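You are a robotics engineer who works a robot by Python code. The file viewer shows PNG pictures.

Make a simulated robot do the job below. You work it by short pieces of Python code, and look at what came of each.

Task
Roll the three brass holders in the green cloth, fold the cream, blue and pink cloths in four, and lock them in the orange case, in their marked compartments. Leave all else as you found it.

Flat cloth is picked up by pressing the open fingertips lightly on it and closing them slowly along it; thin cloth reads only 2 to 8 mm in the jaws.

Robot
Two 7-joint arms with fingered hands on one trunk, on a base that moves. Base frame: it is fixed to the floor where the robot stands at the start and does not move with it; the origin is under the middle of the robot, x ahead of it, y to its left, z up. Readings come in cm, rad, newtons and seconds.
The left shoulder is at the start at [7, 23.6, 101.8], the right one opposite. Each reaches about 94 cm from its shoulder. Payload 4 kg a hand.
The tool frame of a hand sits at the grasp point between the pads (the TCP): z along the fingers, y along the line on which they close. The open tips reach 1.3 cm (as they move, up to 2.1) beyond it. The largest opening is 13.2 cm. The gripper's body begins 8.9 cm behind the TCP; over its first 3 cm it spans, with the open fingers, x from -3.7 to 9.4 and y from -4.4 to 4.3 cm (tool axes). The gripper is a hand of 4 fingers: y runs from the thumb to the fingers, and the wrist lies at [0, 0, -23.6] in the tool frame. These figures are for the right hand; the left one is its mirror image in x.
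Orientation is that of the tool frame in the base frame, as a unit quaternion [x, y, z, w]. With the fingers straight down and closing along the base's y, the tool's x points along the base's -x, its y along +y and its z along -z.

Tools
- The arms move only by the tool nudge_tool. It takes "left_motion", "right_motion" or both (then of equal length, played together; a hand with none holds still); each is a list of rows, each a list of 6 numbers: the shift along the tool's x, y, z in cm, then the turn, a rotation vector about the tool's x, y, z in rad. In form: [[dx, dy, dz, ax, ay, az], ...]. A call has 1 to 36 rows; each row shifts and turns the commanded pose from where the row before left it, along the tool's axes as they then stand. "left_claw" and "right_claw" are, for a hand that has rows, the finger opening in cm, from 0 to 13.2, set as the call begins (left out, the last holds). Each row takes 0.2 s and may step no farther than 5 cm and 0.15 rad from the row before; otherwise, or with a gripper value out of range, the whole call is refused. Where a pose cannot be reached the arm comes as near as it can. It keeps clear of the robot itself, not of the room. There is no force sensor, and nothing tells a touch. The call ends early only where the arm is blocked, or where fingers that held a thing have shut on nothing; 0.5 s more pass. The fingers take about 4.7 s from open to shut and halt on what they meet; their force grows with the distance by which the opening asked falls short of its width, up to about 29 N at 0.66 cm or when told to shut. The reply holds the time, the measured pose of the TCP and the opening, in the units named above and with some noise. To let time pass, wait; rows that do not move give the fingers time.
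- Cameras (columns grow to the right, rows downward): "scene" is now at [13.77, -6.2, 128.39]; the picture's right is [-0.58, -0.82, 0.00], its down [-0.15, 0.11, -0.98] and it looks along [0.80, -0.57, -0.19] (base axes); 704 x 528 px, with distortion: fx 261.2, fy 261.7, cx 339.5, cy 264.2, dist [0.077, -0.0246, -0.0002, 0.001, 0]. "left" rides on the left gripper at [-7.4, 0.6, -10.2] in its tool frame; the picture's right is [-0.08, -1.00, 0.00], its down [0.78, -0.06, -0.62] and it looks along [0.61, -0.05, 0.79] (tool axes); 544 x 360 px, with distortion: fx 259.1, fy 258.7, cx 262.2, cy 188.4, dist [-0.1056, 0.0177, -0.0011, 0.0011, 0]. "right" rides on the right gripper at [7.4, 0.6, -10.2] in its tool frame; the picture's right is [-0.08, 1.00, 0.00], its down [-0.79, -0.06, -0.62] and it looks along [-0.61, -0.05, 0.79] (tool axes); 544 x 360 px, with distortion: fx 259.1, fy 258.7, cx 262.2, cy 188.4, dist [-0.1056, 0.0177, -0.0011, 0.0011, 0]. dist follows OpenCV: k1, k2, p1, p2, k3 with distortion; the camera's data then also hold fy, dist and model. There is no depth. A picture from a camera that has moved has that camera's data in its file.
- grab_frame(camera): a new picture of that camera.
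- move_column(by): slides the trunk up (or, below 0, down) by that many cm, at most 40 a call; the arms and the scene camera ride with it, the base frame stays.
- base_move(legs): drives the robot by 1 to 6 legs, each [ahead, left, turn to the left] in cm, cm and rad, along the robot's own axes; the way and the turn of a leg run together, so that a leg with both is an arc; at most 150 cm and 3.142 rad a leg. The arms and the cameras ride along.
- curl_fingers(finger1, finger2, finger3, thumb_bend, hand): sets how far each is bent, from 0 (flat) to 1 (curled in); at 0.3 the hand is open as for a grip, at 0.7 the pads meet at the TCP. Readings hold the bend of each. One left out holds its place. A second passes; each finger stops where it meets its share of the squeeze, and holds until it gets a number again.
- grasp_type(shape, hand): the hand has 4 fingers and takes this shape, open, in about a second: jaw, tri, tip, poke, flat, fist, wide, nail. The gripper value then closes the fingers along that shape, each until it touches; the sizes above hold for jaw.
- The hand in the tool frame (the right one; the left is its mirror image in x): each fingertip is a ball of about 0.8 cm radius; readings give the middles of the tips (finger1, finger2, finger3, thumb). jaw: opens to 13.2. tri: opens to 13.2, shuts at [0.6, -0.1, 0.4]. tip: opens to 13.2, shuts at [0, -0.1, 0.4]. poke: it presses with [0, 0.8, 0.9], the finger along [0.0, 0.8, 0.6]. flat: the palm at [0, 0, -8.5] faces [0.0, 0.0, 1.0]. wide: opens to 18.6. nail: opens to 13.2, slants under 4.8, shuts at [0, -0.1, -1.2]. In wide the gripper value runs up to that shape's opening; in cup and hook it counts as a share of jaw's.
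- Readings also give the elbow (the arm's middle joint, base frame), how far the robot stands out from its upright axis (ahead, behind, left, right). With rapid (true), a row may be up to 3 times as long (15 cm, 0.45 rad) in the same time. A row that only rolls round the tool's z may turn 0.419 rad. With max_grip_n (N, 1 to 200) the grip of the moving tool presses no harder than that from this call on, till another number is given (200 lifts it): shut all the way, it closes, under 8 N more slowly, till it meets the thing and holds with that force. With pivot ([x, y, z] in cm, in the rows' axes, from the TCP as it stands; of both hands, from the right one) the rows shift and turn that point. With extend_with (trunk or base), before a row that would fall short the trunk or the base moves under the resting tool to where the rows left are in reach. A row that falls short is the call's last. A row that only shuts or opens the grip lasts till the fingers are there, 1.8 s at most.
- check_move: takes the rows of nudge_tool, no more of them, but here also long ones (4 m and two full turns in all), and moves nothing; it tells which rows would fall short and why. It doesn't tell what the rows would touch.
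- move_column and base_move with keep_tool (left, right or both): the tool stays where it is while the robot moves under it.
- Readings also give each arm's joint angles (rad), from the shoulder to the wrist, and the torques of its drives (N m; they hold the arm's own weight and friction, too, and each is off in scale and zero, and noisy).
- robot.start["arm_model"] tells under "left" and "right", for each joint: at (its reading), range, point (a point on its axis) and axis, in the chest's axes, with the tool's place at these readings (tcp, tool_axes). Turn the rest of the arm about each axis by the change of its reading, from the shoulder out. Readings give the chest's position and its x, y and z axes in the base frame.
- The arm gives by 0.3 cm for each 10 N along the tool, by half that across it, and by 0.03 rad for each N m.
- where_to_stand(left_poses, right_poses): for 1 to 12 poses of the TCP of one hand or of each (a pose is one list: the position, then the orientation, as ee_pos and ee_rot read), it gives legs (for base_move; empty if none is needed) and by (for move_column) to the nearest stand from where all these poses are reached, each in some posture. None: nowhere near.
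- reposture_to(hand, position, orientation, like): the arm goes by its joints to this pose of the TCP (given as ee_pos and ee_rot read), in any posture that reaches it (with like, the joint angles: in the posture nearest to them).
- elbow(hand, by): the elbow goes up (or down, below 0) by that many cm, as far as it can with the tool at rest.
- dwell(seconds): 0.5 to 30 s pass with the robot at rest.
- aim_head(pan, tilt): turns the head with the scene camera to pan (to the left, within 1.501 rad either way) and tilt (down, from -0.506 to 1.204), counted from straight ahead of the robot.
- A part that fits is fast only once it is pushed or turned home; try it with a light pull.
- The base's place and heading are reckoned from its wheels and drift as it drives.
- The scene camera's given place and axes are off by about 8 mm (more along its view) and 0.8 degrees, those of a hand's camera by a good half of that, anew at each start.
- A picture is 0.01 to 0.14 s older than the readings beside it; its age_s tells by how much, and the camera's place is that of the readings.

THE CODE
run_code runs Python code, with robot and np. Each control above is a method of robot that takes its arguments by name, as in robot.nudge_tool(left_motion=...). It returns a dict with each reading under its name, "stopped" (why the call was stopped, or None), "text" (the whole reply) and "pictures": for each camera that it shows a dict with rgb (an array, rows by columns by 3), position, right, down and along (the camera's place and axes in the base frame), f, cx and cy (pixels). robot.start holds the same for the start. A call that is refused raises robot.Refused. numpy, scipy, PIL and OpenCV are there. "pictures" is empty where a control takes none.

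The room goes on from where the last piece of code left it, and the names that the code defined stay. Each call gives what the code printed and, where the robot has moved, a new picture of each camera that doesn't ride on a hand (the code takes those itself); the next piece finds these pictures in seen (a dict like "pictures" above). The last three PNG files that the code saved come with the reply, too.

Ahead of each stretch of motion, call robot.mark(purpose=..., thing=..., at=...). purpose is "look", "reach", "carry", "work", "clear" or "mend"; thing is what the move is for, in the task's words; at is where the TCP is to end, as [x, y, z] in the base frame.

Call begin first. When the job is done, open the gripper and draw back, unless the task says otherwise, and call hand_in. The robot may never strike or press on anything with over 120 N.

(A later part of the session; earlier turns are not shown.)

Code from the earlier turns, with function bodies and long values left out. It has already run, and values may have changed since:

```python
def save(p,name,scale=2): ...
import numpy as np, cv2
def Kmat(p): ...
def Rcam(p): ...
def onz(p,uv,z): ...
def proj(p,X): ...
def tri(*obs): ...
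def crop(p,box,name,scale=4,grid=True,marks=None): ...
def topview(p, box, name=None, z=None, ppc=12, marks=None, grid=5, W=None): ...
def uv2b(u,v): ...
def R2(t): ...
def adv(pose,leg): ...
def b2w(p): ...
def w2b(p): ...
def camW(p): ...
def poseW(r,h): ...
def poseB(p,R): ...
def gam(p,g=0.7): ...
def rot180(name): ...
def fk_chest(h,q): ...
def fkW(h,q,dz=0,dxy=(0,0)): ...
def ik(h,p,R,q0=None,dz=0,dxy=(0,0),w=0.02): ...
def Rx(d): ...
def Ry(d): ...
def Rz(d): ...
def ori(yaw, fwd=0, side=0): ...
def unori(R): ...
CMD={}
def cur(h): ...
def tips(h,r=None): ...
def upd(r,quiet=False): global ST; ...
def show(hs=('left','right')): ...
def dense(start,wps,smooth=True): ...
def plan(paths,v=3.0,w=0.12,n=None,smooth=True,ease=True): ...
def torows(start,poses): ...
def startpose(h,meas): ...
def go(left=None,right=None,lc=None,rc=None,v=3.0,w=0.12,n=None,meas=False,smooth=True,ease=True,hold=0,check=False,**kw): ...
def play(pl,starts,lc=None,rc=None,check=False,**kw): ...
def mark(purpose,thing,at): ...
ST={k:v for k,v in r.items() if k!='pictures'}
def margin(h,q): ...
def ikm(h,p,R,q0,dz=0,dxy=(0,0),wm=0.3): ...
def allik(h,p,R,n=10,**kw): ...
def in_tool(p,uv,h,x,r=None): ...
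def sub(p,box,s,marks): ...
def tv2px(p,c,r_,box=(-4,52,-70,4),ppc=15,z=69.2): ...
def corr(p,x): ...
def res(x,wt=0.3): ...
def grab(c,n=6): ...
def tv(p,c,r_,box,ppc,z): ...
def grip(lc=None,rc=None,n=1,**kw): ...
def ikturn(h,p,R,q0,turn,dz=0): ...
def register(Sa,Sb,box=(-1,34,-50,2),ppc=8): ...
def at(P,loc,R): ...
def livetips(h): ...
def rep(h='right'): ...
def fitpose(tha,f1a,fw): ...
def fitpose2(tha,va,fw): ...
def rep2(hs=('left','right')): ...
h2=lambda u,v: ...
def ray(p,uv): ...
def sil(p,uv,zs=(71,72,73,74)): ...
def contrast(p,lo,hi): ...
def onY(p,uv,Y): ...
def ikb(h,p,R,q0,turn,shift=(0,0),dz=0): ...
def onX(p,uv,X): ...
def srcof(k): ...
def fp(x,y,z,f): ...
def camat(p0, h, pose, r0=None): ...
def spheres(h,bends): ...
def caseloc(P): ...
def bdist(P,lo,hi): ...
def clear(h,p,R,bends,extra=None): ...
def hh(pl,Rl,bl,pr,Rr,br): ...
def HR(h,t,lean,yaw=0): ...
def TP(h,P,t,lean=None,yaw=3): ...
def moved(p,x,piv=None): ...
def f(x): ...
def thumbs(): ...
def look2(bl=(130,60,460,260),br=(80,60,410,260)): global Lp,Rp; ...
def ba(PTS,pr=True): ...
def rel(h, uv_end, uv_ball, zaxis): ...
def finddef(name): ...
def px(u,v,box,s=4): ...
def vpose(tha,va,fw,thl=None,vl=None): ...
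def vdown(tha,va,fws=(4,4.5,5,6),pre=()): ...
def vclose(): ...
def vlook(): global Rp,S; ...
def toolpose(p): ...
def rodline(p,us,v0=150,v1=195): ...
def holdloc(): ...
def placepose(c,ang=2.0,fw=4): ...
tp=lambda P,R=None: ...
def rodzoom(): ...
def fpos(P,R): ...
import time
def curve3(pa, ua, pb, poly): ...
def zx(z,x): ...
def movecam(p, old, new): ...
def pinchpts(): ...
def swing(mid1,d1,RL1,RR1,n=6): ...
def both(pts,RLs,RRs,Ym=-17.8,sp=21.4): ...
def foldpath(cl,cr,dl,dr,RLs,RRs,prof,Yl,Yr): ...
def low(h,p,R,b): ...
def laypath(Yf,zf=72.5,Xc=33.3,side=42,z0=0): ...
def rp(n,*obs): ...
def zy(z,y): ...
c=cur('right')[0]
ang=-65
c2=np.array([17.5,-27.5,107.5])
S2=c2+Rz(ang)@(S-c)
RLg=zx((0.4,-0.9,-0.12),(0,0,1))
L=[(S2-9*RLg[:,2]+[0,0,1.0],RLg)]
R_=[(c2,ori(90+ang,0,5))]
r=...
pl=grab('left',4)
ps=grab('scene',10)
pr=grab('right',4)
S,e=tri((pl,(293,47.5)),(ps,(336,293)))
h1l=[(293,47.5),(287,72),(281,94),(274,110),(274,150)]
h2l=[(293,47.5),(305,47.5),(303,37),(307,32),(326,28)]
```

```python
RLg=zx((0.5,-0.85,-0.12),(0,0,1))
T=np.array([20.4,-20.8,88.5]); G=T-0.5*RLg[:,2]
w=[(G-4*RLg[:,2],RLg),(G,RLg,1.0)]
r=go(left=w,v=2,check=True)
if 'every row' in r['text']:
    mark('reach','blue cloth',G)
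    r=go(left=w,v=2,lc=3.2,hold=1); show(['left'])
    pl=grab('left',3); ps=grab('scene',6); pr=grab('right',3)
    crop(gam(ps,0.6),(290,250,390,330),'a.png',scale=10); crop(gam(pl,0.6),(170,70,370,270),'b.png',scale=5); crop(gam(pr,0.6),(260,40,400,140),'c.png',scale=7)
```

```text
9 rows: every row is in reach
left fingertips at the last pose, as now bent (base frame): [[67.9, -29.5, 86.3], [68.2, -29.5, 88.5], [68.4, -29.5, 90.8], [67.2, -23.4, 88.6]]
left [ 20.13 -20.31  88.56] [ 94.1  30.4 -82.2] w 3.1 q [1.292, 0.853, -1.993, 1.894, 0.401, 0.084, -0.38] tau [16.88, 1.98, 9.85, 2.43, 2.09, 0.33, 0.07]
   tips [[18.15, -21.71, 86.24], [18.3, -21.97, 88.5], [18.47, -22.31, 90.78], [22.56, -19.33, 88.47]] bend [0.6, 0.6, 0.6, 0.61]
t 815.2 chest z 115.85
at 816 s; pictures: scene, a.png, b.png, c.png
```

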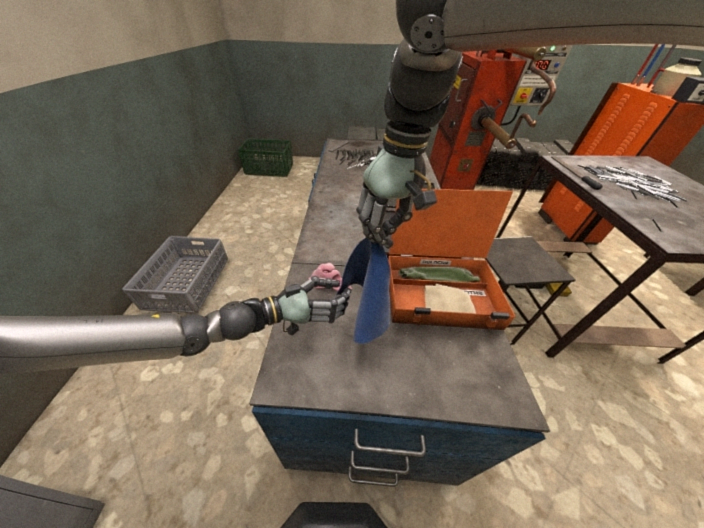

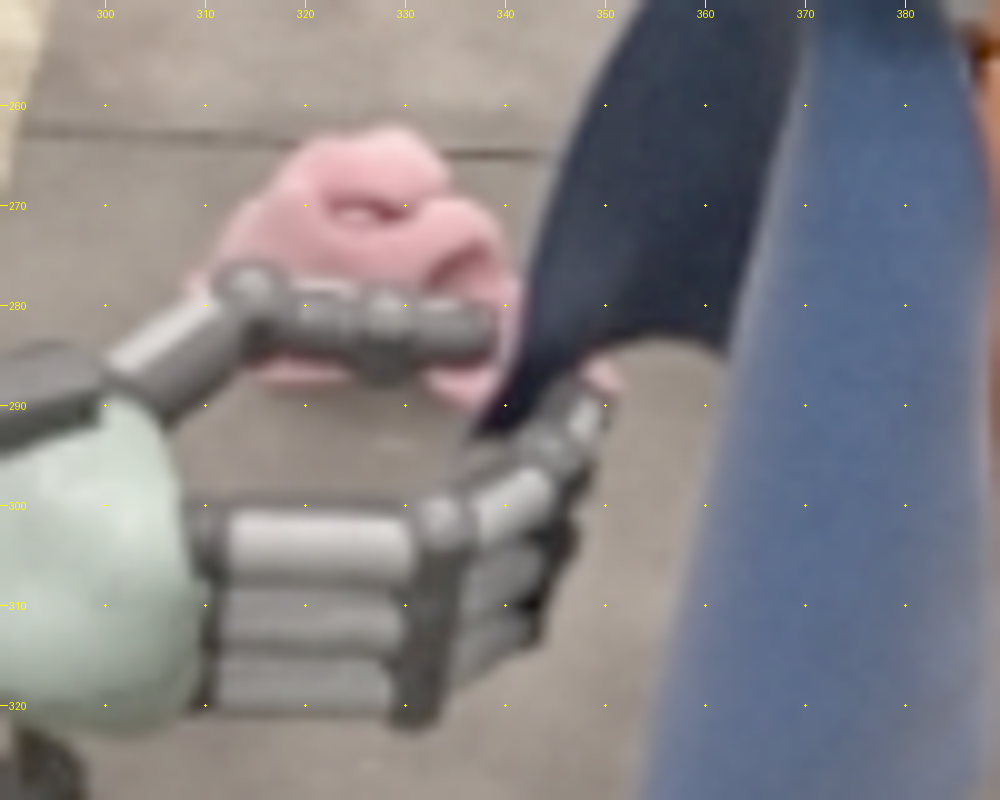

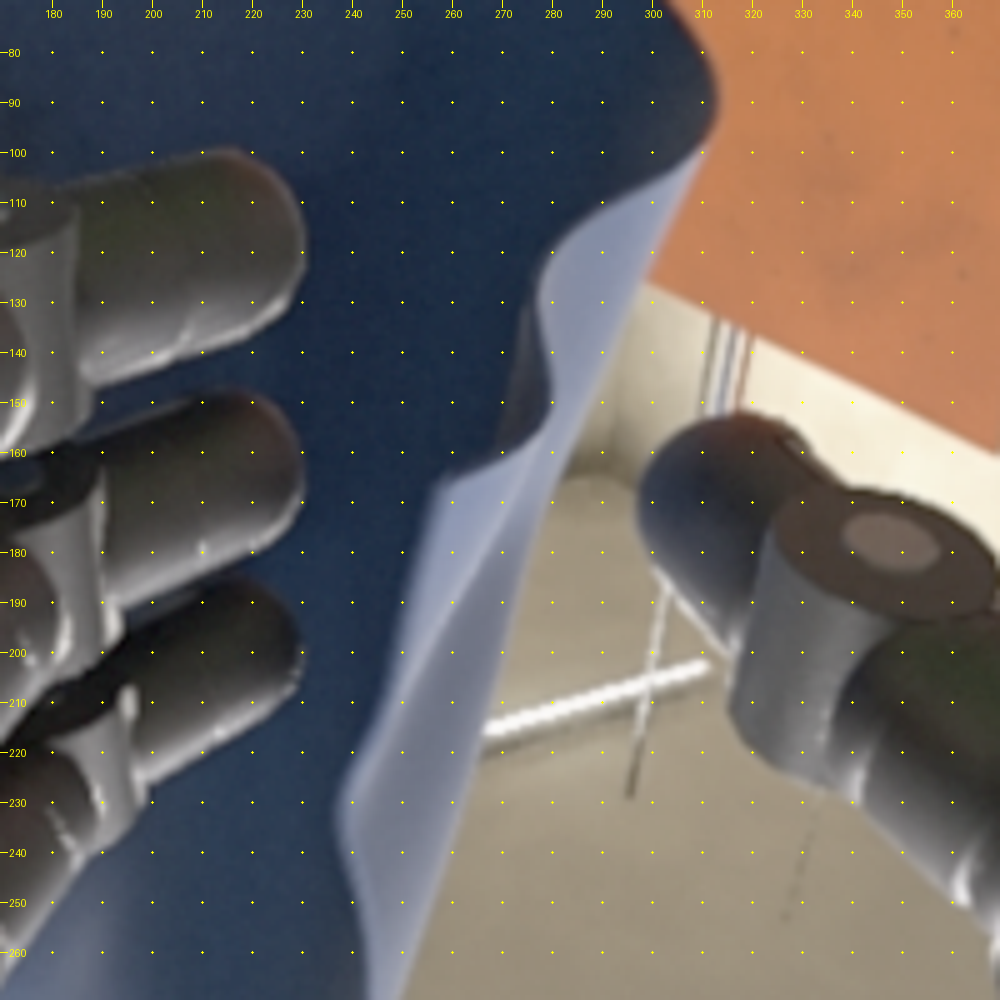

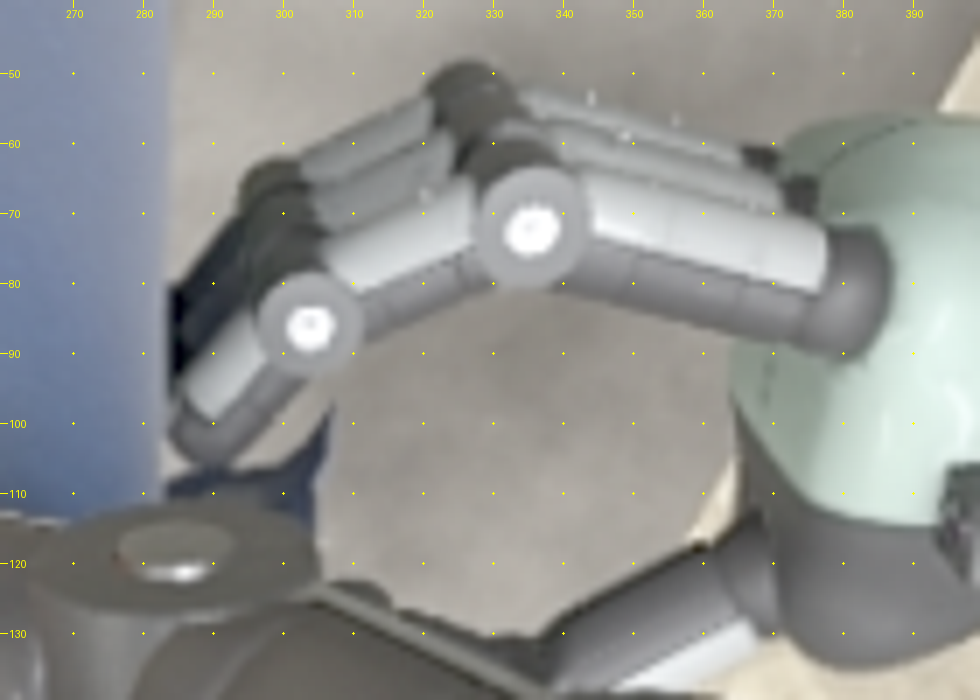

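```python
r=grip(lc=0,n=8,max_grip_n=12); print(ST['left_bend'])
L,R_=swing((13,-17.8,98),(0,21.0,0),ori(90,0,-15),ori(90,0,15))
print([hh(l[0],l[1],[.75,.7,.75,.7],r[0],r[1],[.75,.7,.75,.7]) for l,r in zip(L,R_)])
r=go(left=L,right=R_,v=2,w=0.1,check=True)
if 'every row' in r['text']:
    mark('work','blue cloth',L[-1][0])
    r=go(left=L,right=R_,v=2,w=0.1,hold=3); show()
    time.sleep(3)
    pl=grab('left',3); ps=grab('scene',6); pr=grab('right',3)
    crop(gam(ps,0.6),(240,230,420,370),'a.png',scale=6); save(gam(pl,0.6),'b.png'); save(gam(pr,0.6),'c.png')
```

```text
[0.74, 0.68, 0.74, 0.7]
[15.9, 15.8, 15.6, 15.5, 15.3, 15.1]
14 rows: every row is in reach
left fingertips at the last pose, as now bent (base frame): [[50.4, -26.8, 97.9], [52.1, -28.9, 98.0], [54.6, -28.5, 98.8], [52.7, -27.3, 98.3]]
right fingertips at the last pose, as now bent (base frame): [[74.0, -36.7, 97.8], [71.2, -37.2, 97.8], [69.9, -35.1, 99.0], [71.9, -36.0, 98.4]]
left [13.02 -7.19 98.65] [ 90.1   0.2 -15.1] w 0.0 q [2.274, 0.644, -2.122, 1.913, -1.014, 0.578, -0.316] tau [18.27, -1.28, 8.67, -4.09, 0.39, 0.21, 0.07]
   tips [[13.16, -5.01, 97.86], [11.8, -7.42, 97.85], [13.38, -9.52, 98.86], [13.46, -7.33, 98.27]] bend [0.74, 0.67, 0.75, 0.7]
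right [ 12.96 -28.5   98.59] [90.  -0.  14.7] w 0.0 q [2.334, 0.546, -2.162, 1.99, -0.876, 0.536, 0.007] tau [17.42, -1.51, 7.58, -3.57, 0.36, -0.02, -0.07]
   tips [[13.56, -30.65, 97.78], [12.11, -28.28, 97.74], [13.42, -26.29, 98.98], [13.32, -28.53, 98.39]] bend [0.76, 0.68, 0.75, 0.7]
t 823.8 chest z 115.78
at 825 s; pictures: scene, a.png, b.png, c.png
```

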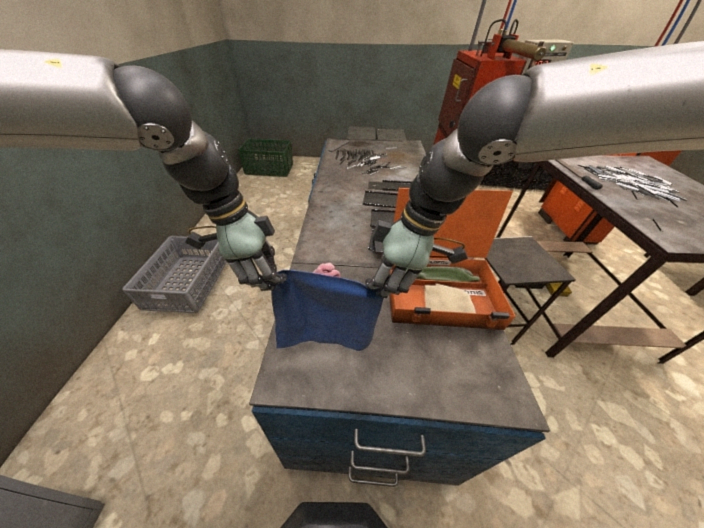

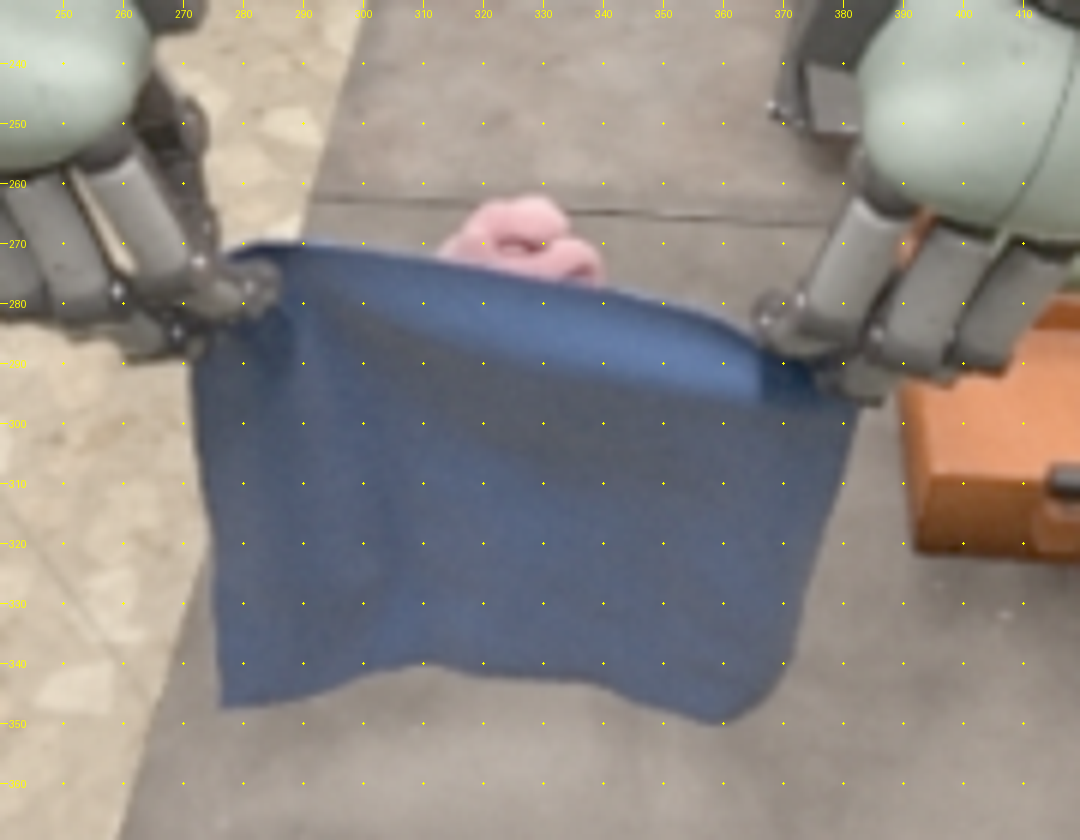

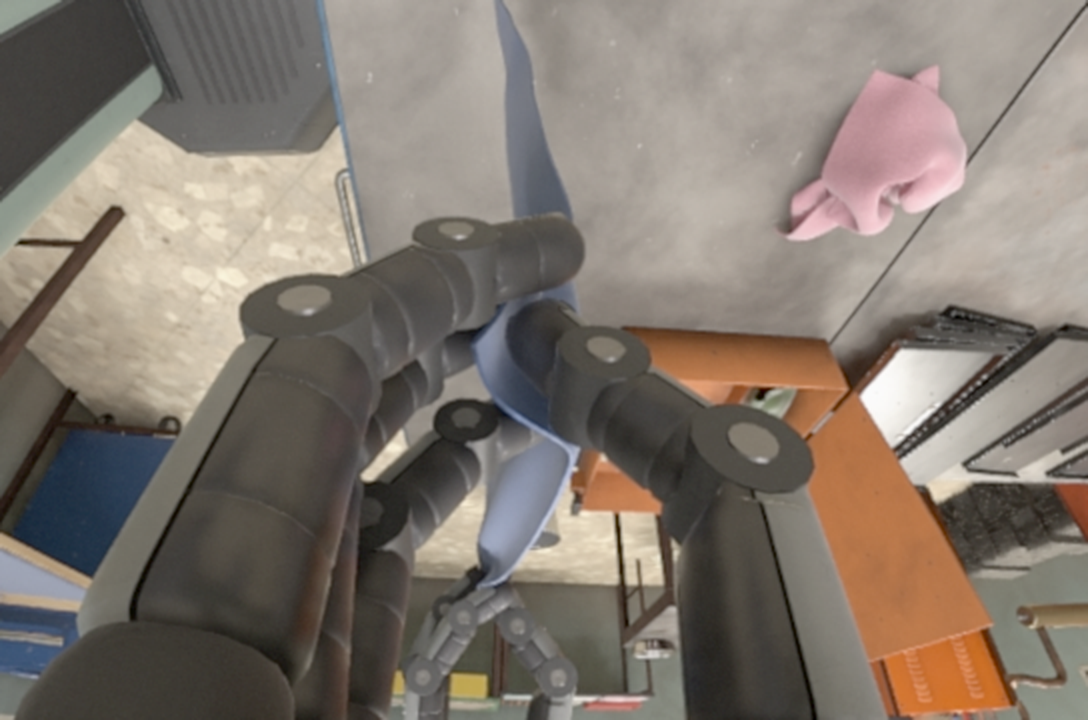

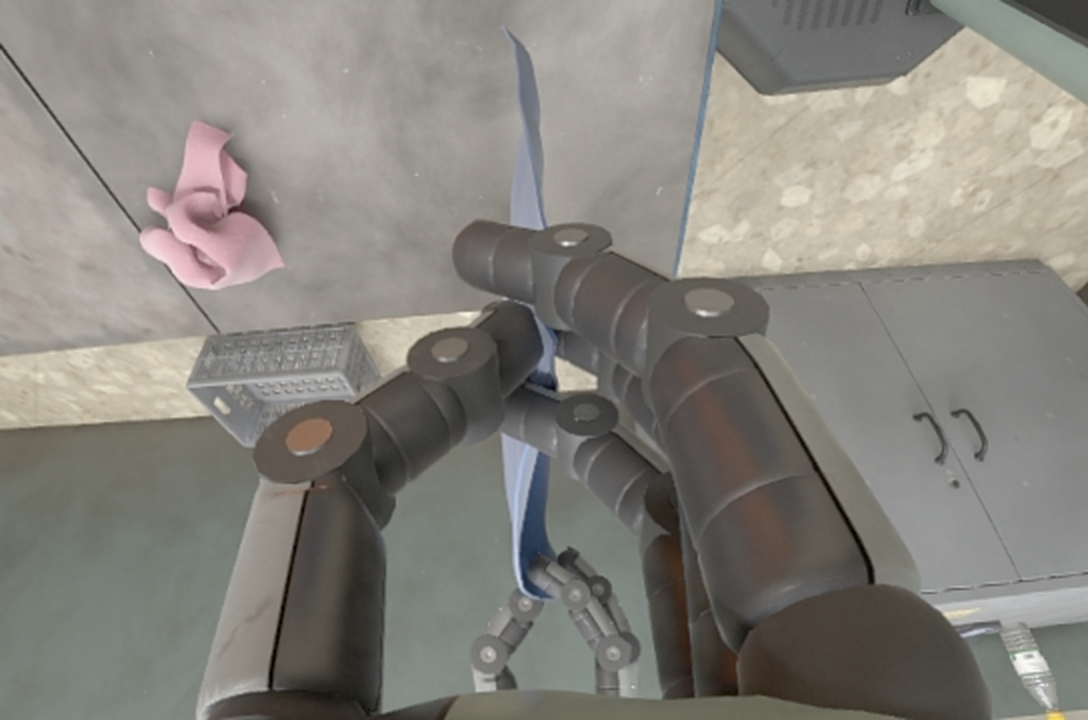

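```python
pts=[(7.5,96.3),(6,94.3),(9.5,92.6),(12.5,90.4),(17.5,85.6),(24,80.0)]
L,R_=both(pts,[ori(90,0,-15)]*6,[ori(90,0,15)]*6,sp=21.4)
vs=(1.5,0.8,0.9,1.1,1.4,1.4)
L=[w+(v,) for w,v in zip(L,vs)]; R_=[w+(v,) for w,v in zip(R_,vs)]
r=go(left=L,right=R_,check=True)
if 'every row' in r['text']:
    mark('work','blue cloth',L[-1][0])
    r=go(left=L,right=R_,hold=1); rep2()
    pl=grab('left',3); ps=grab('scene',8); pr=grab('right',3)
    topview(gam(ps),(0,32,-36,0),'a.png',ppc=28,z=70.1,grid=2); save(gam(pl),'b.png'); save(gam(pr),'c.png')
```

```text
27 rows: every row is in reach
left fingertips at the last pose, as now bent (base frame): [[54.7, -16.6, 79.8], [56.3, -18.8, 79.8], [58.8, -18.2, 80.8], [56.8, -17.3, 80.2]]
right fingertips at the last pose, as now bent (base frame): [[78.7, -26.8, 79.8], [75.9, -27.2, 79.8], [74.5, -25.2, 80.9], [76.6, -26.1, 80.4]]
left cmd z 80.58 meas [23.98 -7.02 80.57] [ 90.2  -0.1 -14.8] w 0.0 tau [24.36, 0.51, 7.59, -3.38, 0.13, -0.25, 0.16] tips z [79.79 79.77 80.86 80.18]
right cmd z 80.58 meas [ 24.08 -28.75  80.5 ] [90.2  0.  14.8] w 0.0 tau [21.74, 0.02, 6.66, -2.27, 0.02, -0.14, -0.11] tips z [79.69 79.65 80.9  80.3 ]
at 831 s; pictures: scene, a.png, b.png, c.png
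```

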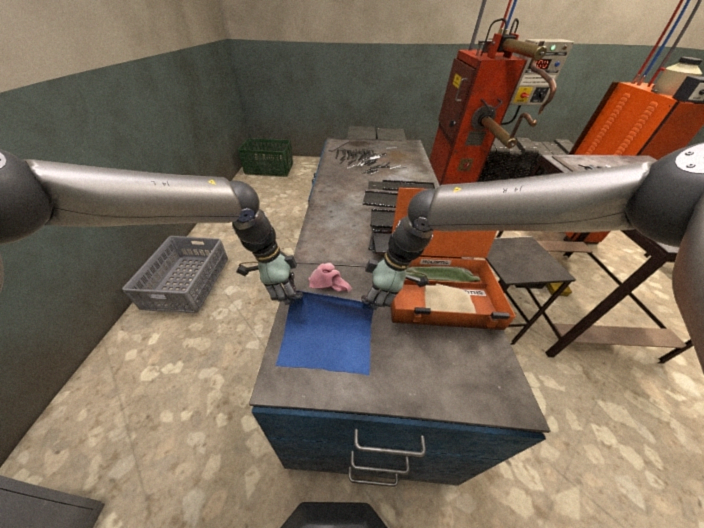

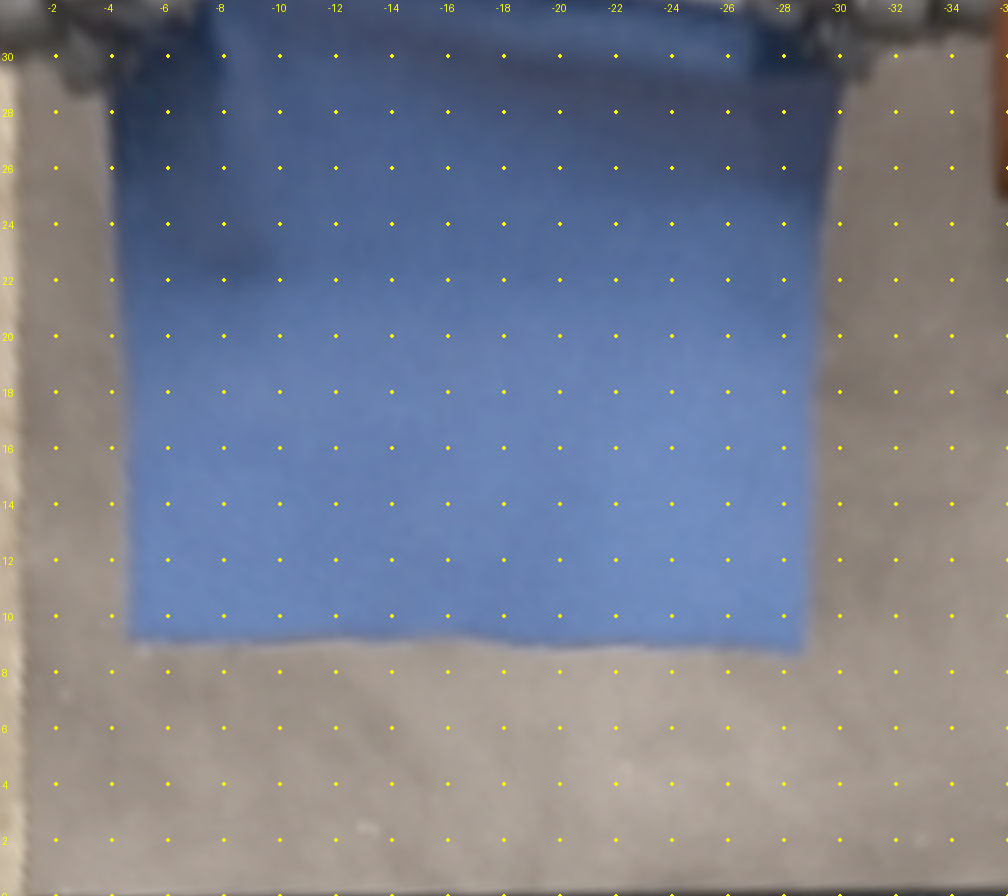

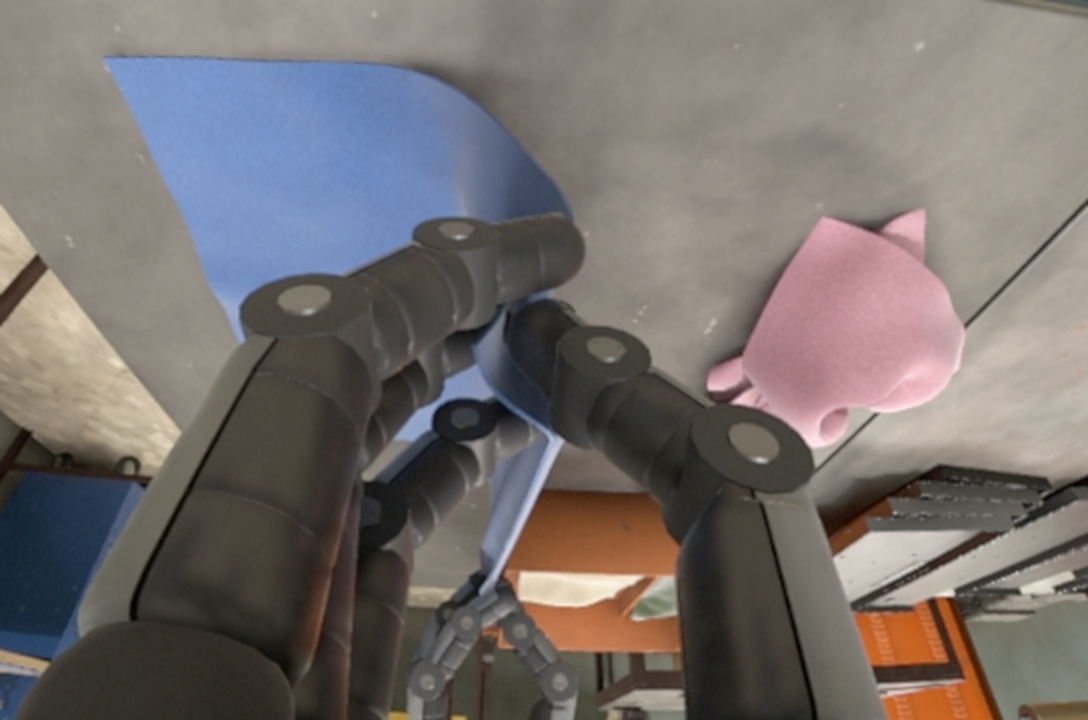

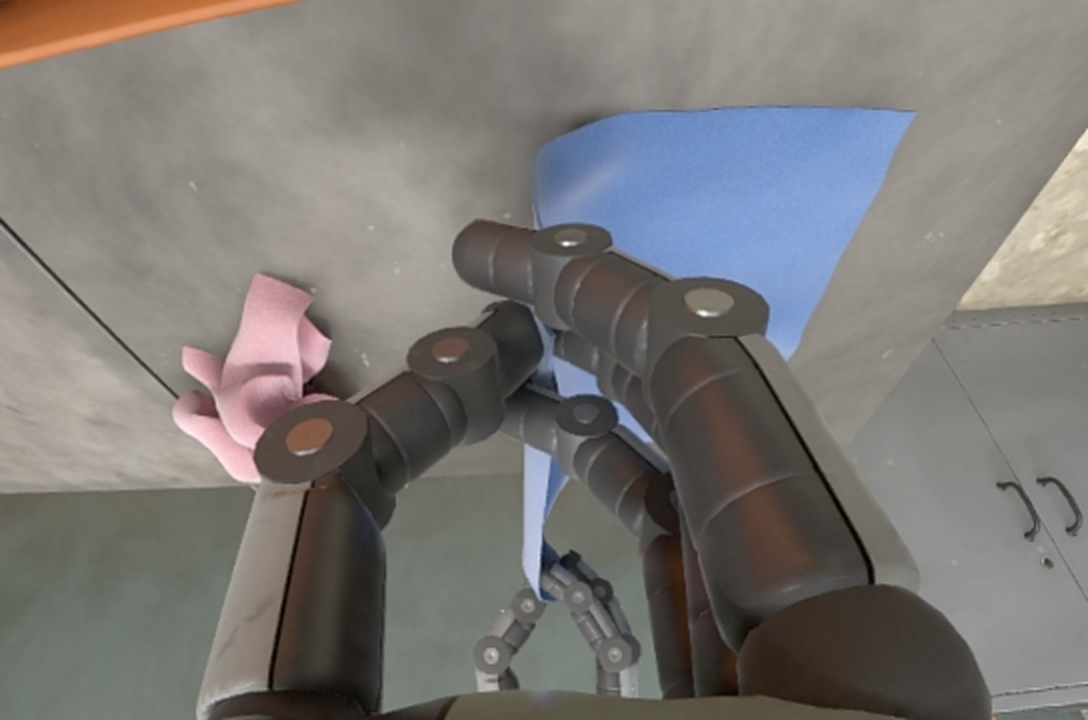

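```python
cl=onz(pl,(52,28),70.1); cr=onz(pr,(457.5,55.5),70.1); print(cl,cr)
crop(gam(pl,0.55),(210,110,310,240),'a.png',scale=8); crop(gam(pr,0.55),(220,110,320,240),'b.png',scale=8)
for x in (-1,-1.5,-2,-2.5): print(x,in_tool(pl,(238,172),'left',x),in_tool(pr,(270,181),'right',-x))
```

```text
[ 8.52 -4.99 70.1 ] [  8.93 -28.93  70.1 ]
-1 [-1.    1.1  -1.54] [ 1.    0.4  -2.13]
-1.5 [-1.5   1.05 -2.27] [ 1.5   0.41 -2.8 ]
-2 [-2.    1.01 -3.01] [ 2.    0.43 -3.47]
-2.5 [-2.5   0.96 -3.74] [ 2.5   0.44 -4.14]
at 831 s; pictures: a.png, b.png
```

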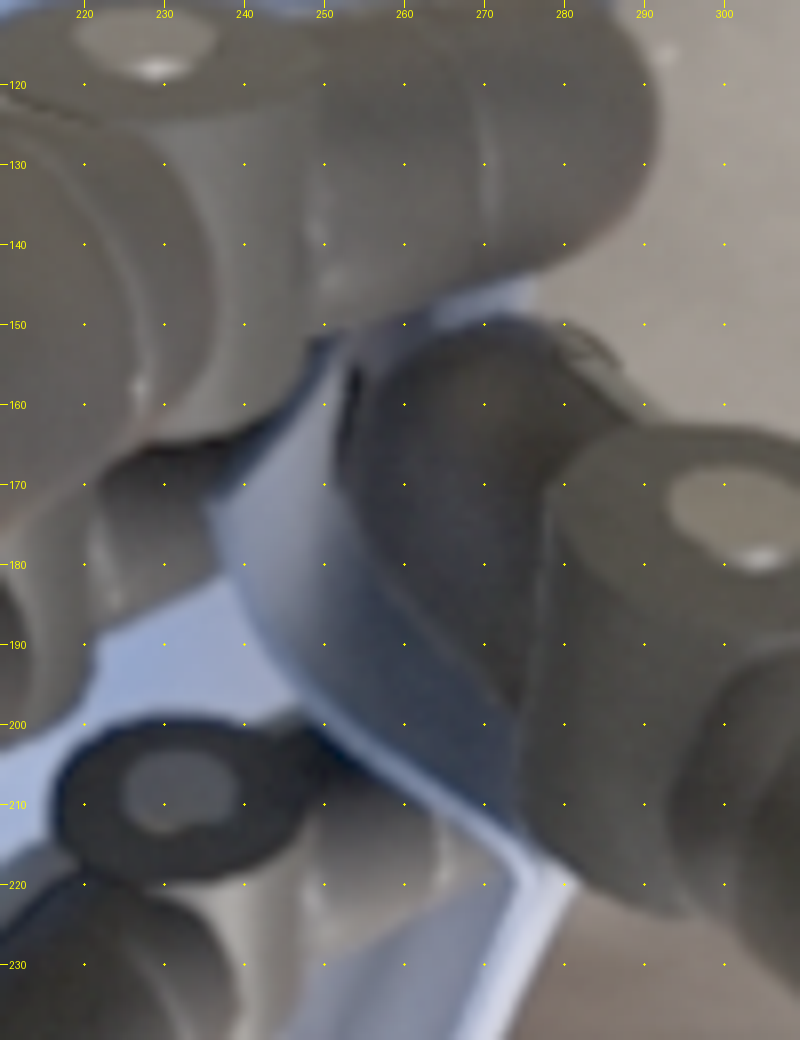

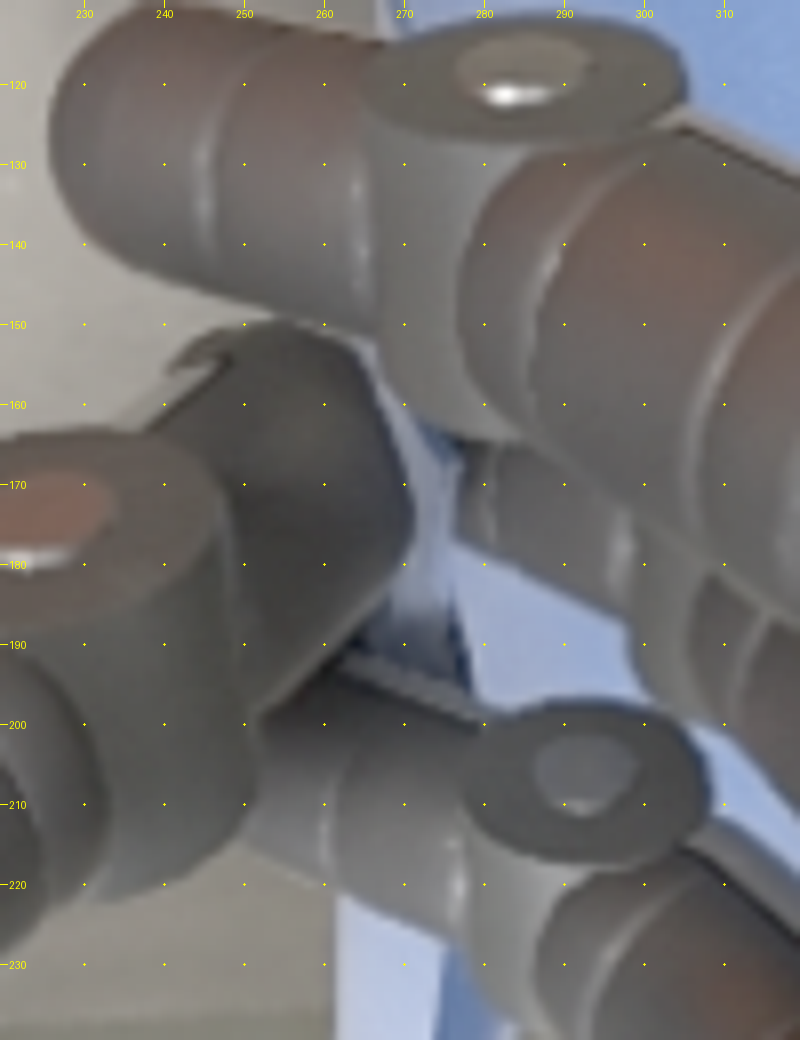

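```python
prof=[(9.5,79.4),(5.6,78.2),(2.2,75.6),(0,72.6)]
L,R_=foldpath(8.7,8.8,2.5,1.6,[ori(90,f,-14) for f in (12,28,42,50)],[ori(90,f,17) for f in (12,28,41,48)],prof,-7.1,-28.3)
print([w[0].round(1).tolist() for w in L],[w[0].round(1).tolist() for w in R_])
print(low('left',*L[-1],[.75,.66,.75,.7]),low('right',*R_[-1],[.76,.67,.75,.7]),low('right',*R_[-1],[.67,.67,.67,.55]))
r=go(left=L,right=R_,v=1.3,w=0.08,check=True)
if 'every row' in r['text']:
    r=go(left=L,right=R_,v=1.3,w=0.08,hold=1); show()
    pl=grab('left',3); ps=grab('scene',8); pr=grab('right',3)
    topview(gam(ps),(0,32,-36,0),'a.png',ppc=28,z=70.3,grid=2); save(gam(pl),'b.png'); save(gam(pr),'c.png')
```

```text
[[20.6, -7.0, 80.0], [16.5, -7.0, 78.7], [13.0, -7.0, 76.0], [10.7, -7.0, 73.0]] [[19.8, -28.5, 80.0], [15.7, -28.5, 78.7], [12.2, -28.4, 76.0], [10.0, -28.4, 73.0]]
(70.57, 'f2.1') (70.84, 'f2.1') (70.17, 'f1.1')
15 rows: every row is in reach
left fingertips at the last pose, as now bent (base frame): [[49.3, -28.6, 72.5], [51.5, -30.1, 71.6], [53.5, -30.2, 73.5], [51.5, -29.3, 73.0]]
right fingertips at the last pose, as now bent (base frame): [[73.0, -39.6, 72.6], [70.3, -39.1, 71.8], [68.8, -38.0, 73.7], [70.8, -38.8, 73.1]]
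left [10.77 -7.   72.94] [ 89.8  49.8 -13.9] w 0.0 q [1.243, 0.84, -2.33, 2.213, 0.665, -1.042, -1.59] tau [14.13, 3.13, 5.92, 3.52, 1.4, 0.1, 0.09]
   tips [[11.02, -4.76, 72.38], [10.62, -7.36, 71.52], [11.17, -9.32, 73.48], [11.16, -7.02, 72.96]] bend [0.74, 0.67, 0.74, 0.7]
right [  9.94 -28.51  72.95] [90.2 47.7 16.9] w 0.0 q [1.513, 0.382, -2.356, 2.222, -0.646, -1.365, 0.086] tau [15.81, 0.87, 5.7, 2.91, 0.13, -0.76, -0.16]
   tips [[10.52, -30.77, 72.56], [9.85, -28.14, 71.7], [10.38, -26.43, 73.8], [10.21, -28.5, 73.0]] bend [0.76, 0.68, 0.75, 0.7]
t 834.8 chest z 115.7
at 835 s; pictures: scene, a.png, b.png, c.png
```

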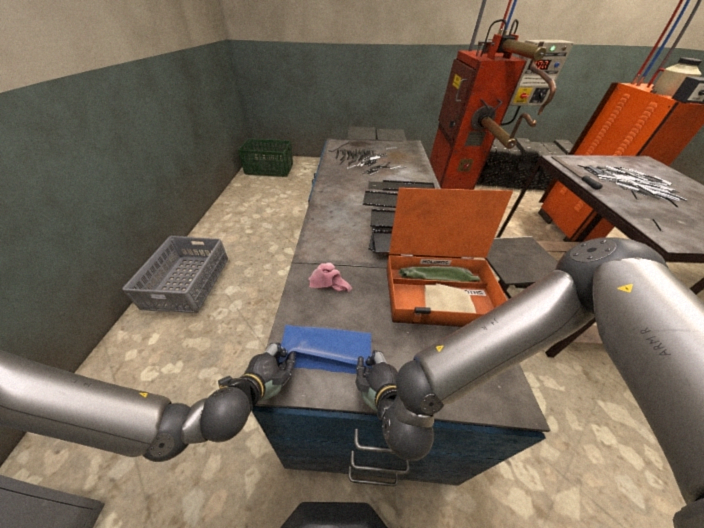

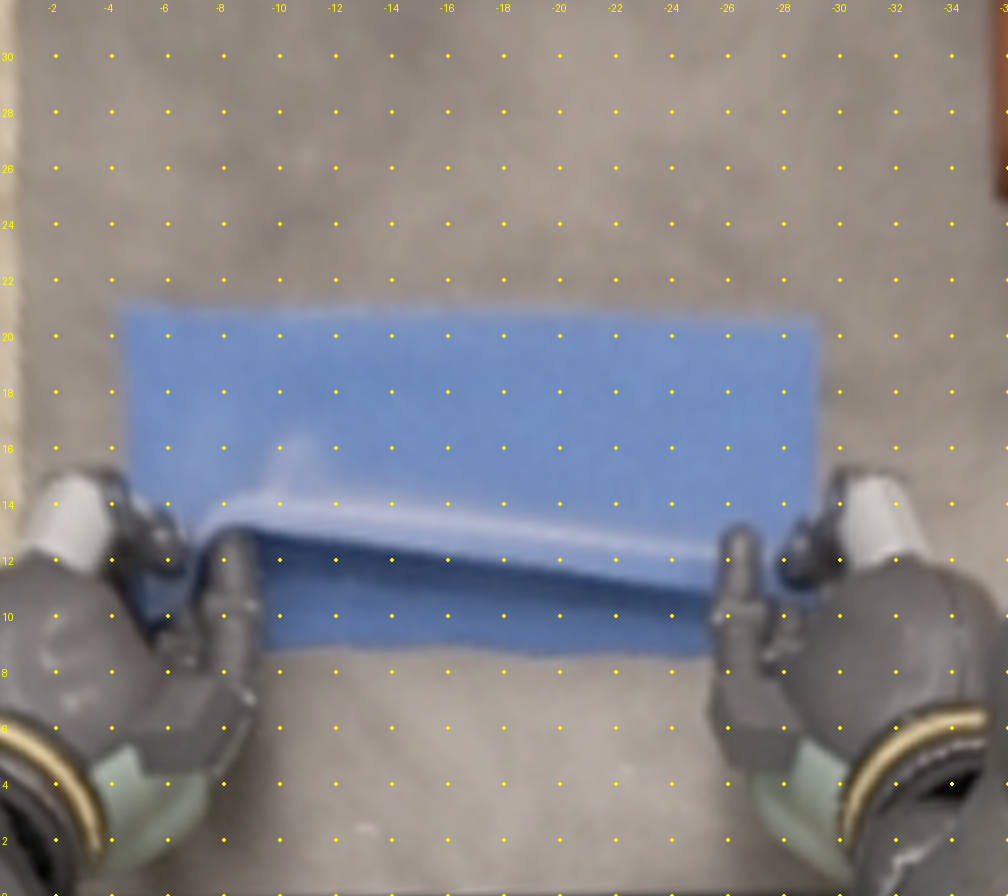

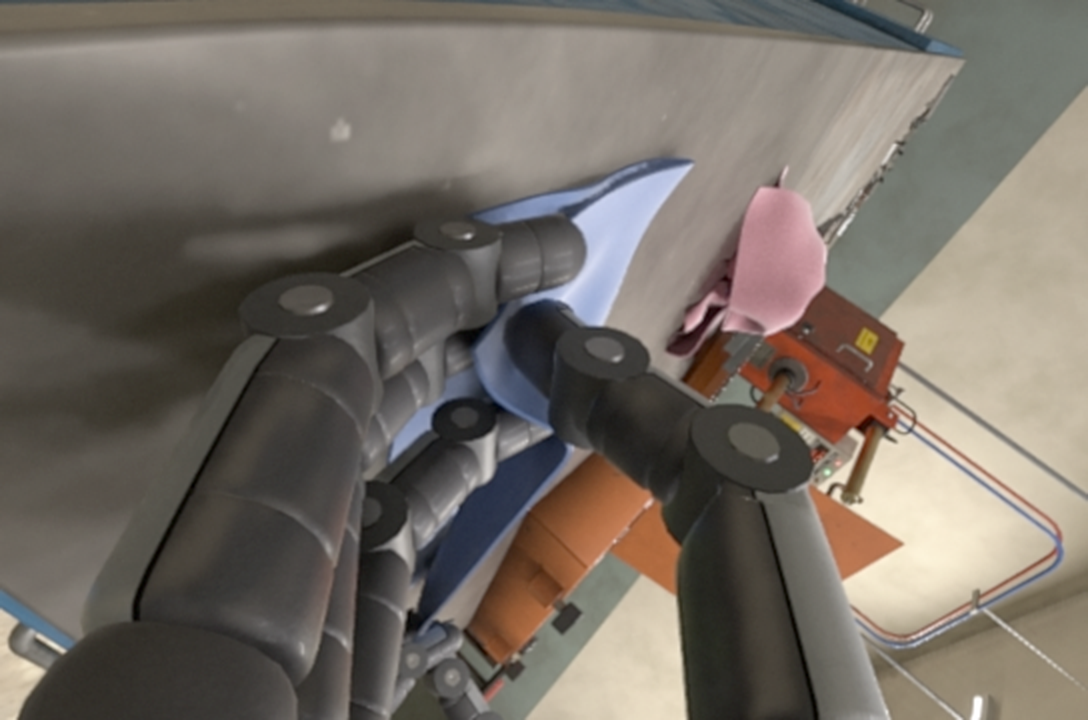

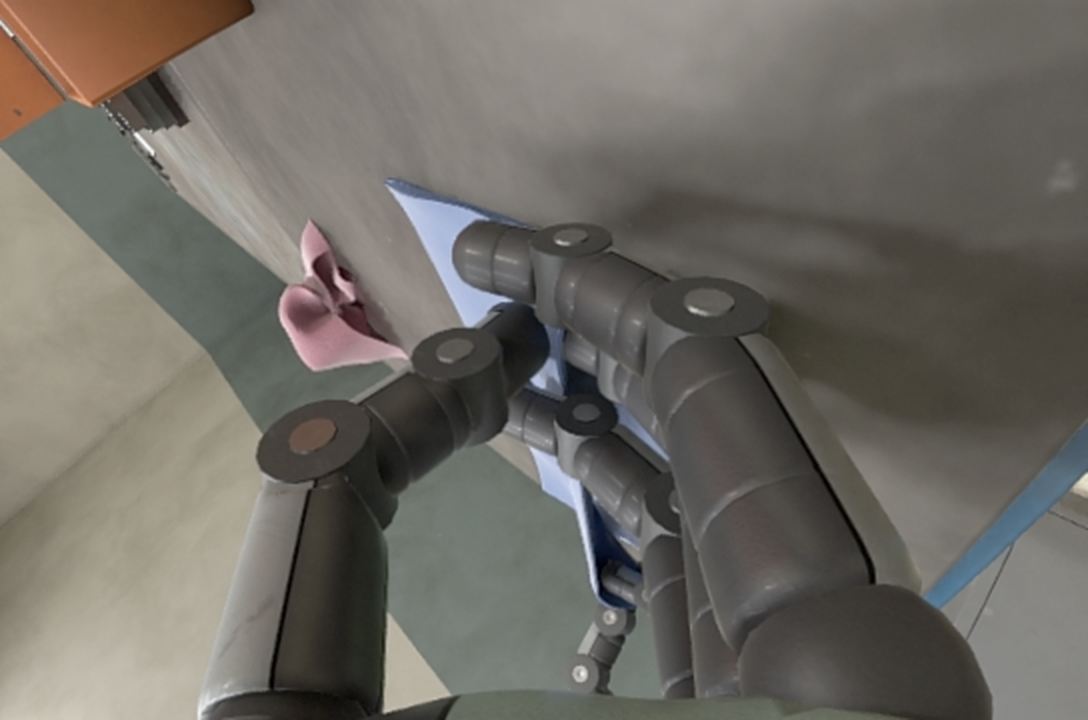

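```python
mark('clear','blue cloth',(5,-7,75))
upd(robot.curl_fingers(finger1=0.68,finger2=0.67,finger3=0.67,thumb_bend=0.55,hand='left'))
upd(robot.curl_fingers(finger1=0.68,finger2=0.68,finger3=0.67,thumb_bend=0.55,hand='right'))
pL,RL_=CMD['left']; pR,RR_=CMD['right']
L=[(pL+np.array([-4.5,0,0.2]),ori(90,46,-14),1.2),((5,-5,77),ori(90,40,-18)),((12,0,85),ori(90,20,-30)),((26,1,86),ori(90,12,-35))]
R_=[(pR+np.array([-3.5,0,0.2]),ori(90,42,19),1.2),((6,-28,77),ori(80,32,18)),((11,-22,81.5),ori(42,12,8)),((14.2,-17,80),ori(0,0,0))]
r=go(left=L,right=R_,v=2.8,w=0.13,check=True)
if 'every row' in r['text']:
    mark('reach','blue cloth',(14.8,-16.5,71.2))
    r=go(left=L[:1],right=R_[:1],ease=False,n=4)
    r=go(left=L[1:],right=R_[1:],v=2.8,w=0.13,lc=6,rc=6.4); show()
    pl=grab('left',6); ps=grab('scene',8); pr=grab('right',4)
    topview(gam(pr),(4,28,-36,0),'a.png',ppc=28,z=70.3,grid=2); save(gam(pl),'b.png'); save(gam(pr),'c.png')
```

```text
18 rows: every row is in reach
left fingertips at the last pose, as now bent (base frame): [[48.4, -12.6, 84.3], [50.0, -13.9, 85.4], [51.8, -14.6, 86.7], [51.3, -9.4, 86.3]]
right fingertips at the last pose, as now bent (base frame): [[59.9, -32.4, 79.4], [60.9, -30.3, 79.4], [61.6, -28.1, 79.4], [65.0, -32.1, 79.5]]
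left [26.08  0.98 86.05] [ 90.   11.9 -34.9] w 5.89 q [1.674, 0.864, -1.868, 1.477, -0.813, 0.457, -0.817] tau [20.25, -1.12, 10.48, -1.03, 1.14, 0.46, 0.08]
   tips [[22.52, 2.16, 83.76], [22.51, 0.22, 84.93], [22.62, -1.6, 86.38], [30.01, 1.2, 86.42]] bend [0.52, 0.52, 0.52, 0.53]
right [ 14.2  -17.14  79.92] [ 0.2  0.1 -0.3] w 6.34 q [1.74, 0.054, -1.953, 1.517, -1.211, 0.185, 1.532] tau [20.85, 0.82, 7.88, -1.42, 0.13, 0.03, -0.17]
   tips [[11.9, -13.17, 79.41], [14.13, -13.22, 79.31], [16.52, -13.09, 79.41], [14.23, -21.26, 79.57]] bend [0.51, 0.51, 0.51, 0.51]
t 844.3 chest z 115.92
at 844 s; pictures: scene, a.png, b.png, c.png
```

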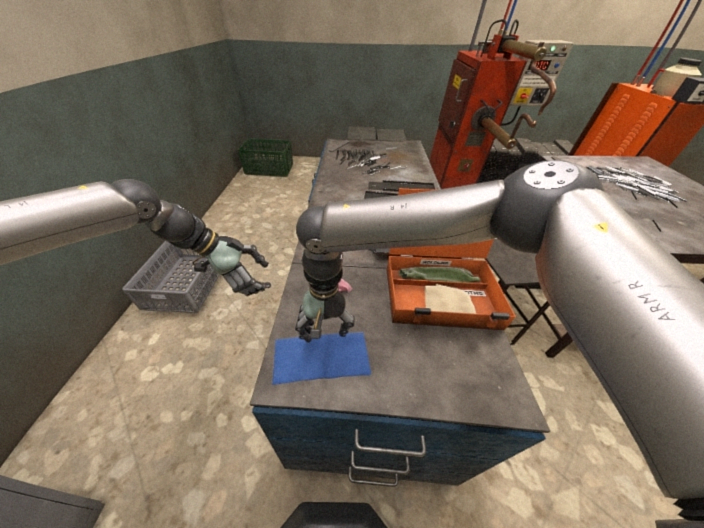

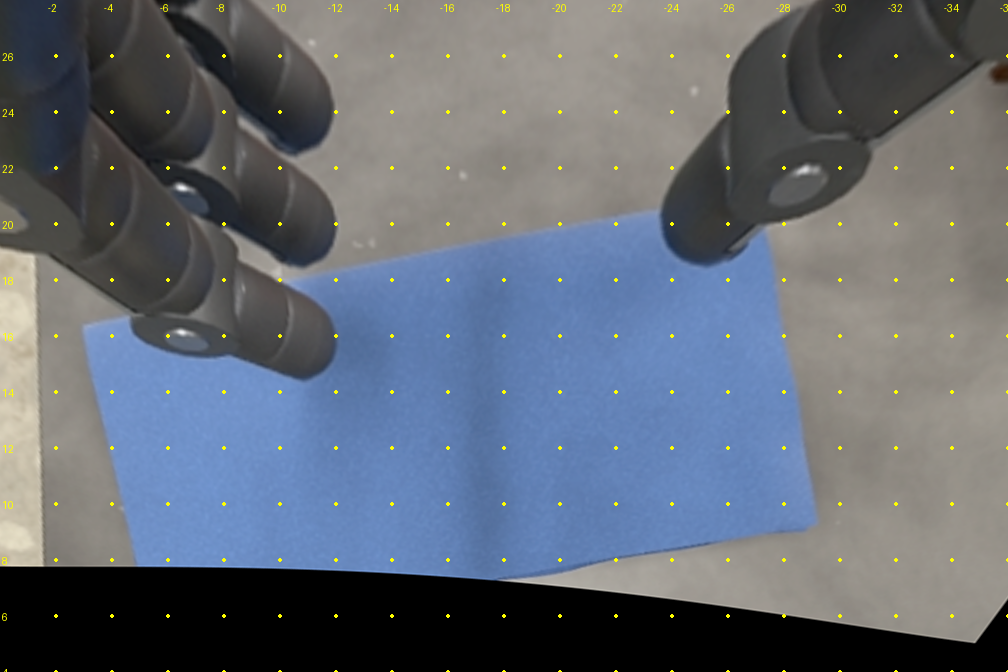

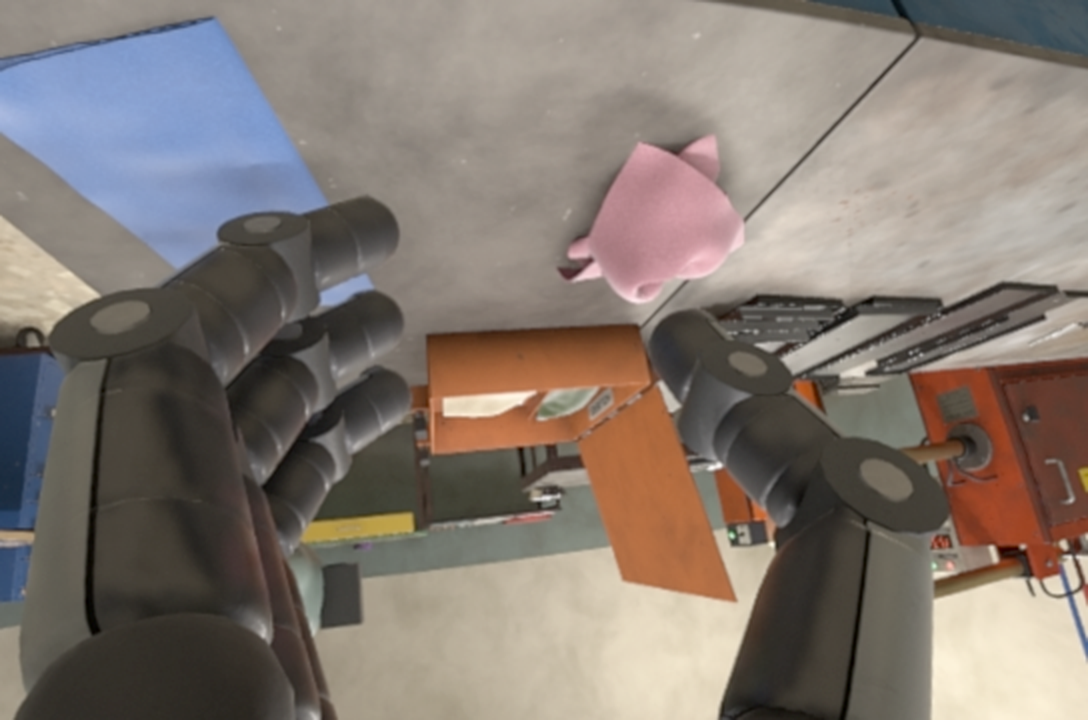

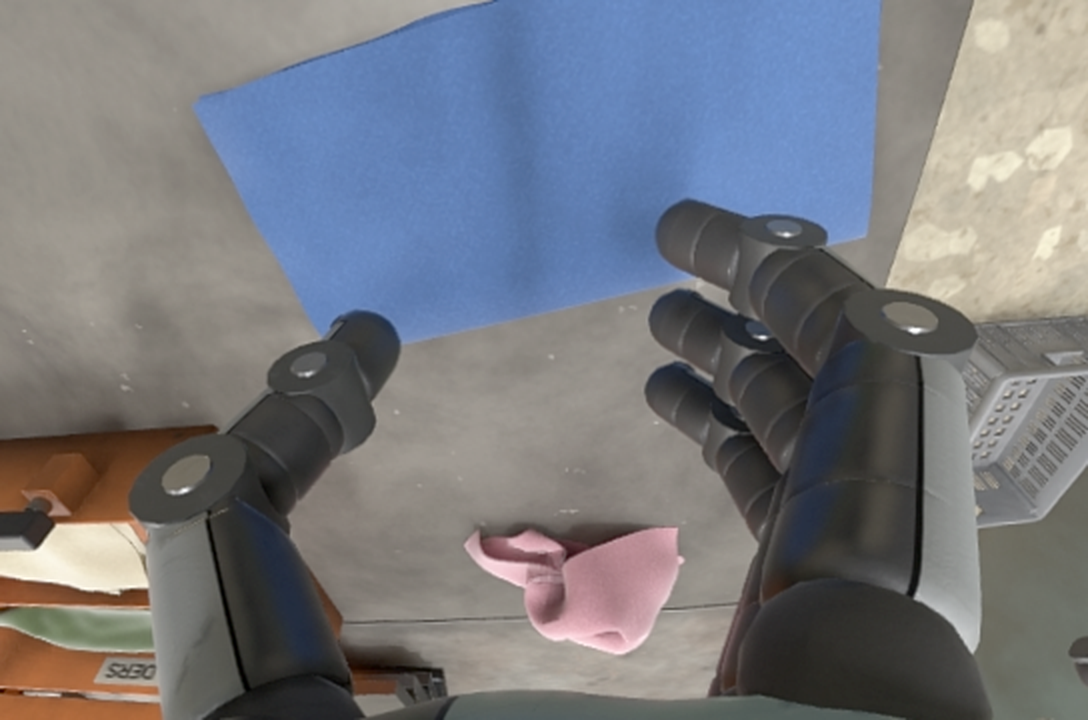

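```python
ps=grab('scene',16)
topview(contrast(gam(ps),40,170),(0,26,-34,0),'a.png',ppc=32,z=70.3,grid=2)
crop(gam(pl,0.6),(0,0,130,90),'b.png',scale=8)
PINK_L1=pl; PINK_R1=pr
```

```text
at 844 s; pictures: a.png, b.png
```

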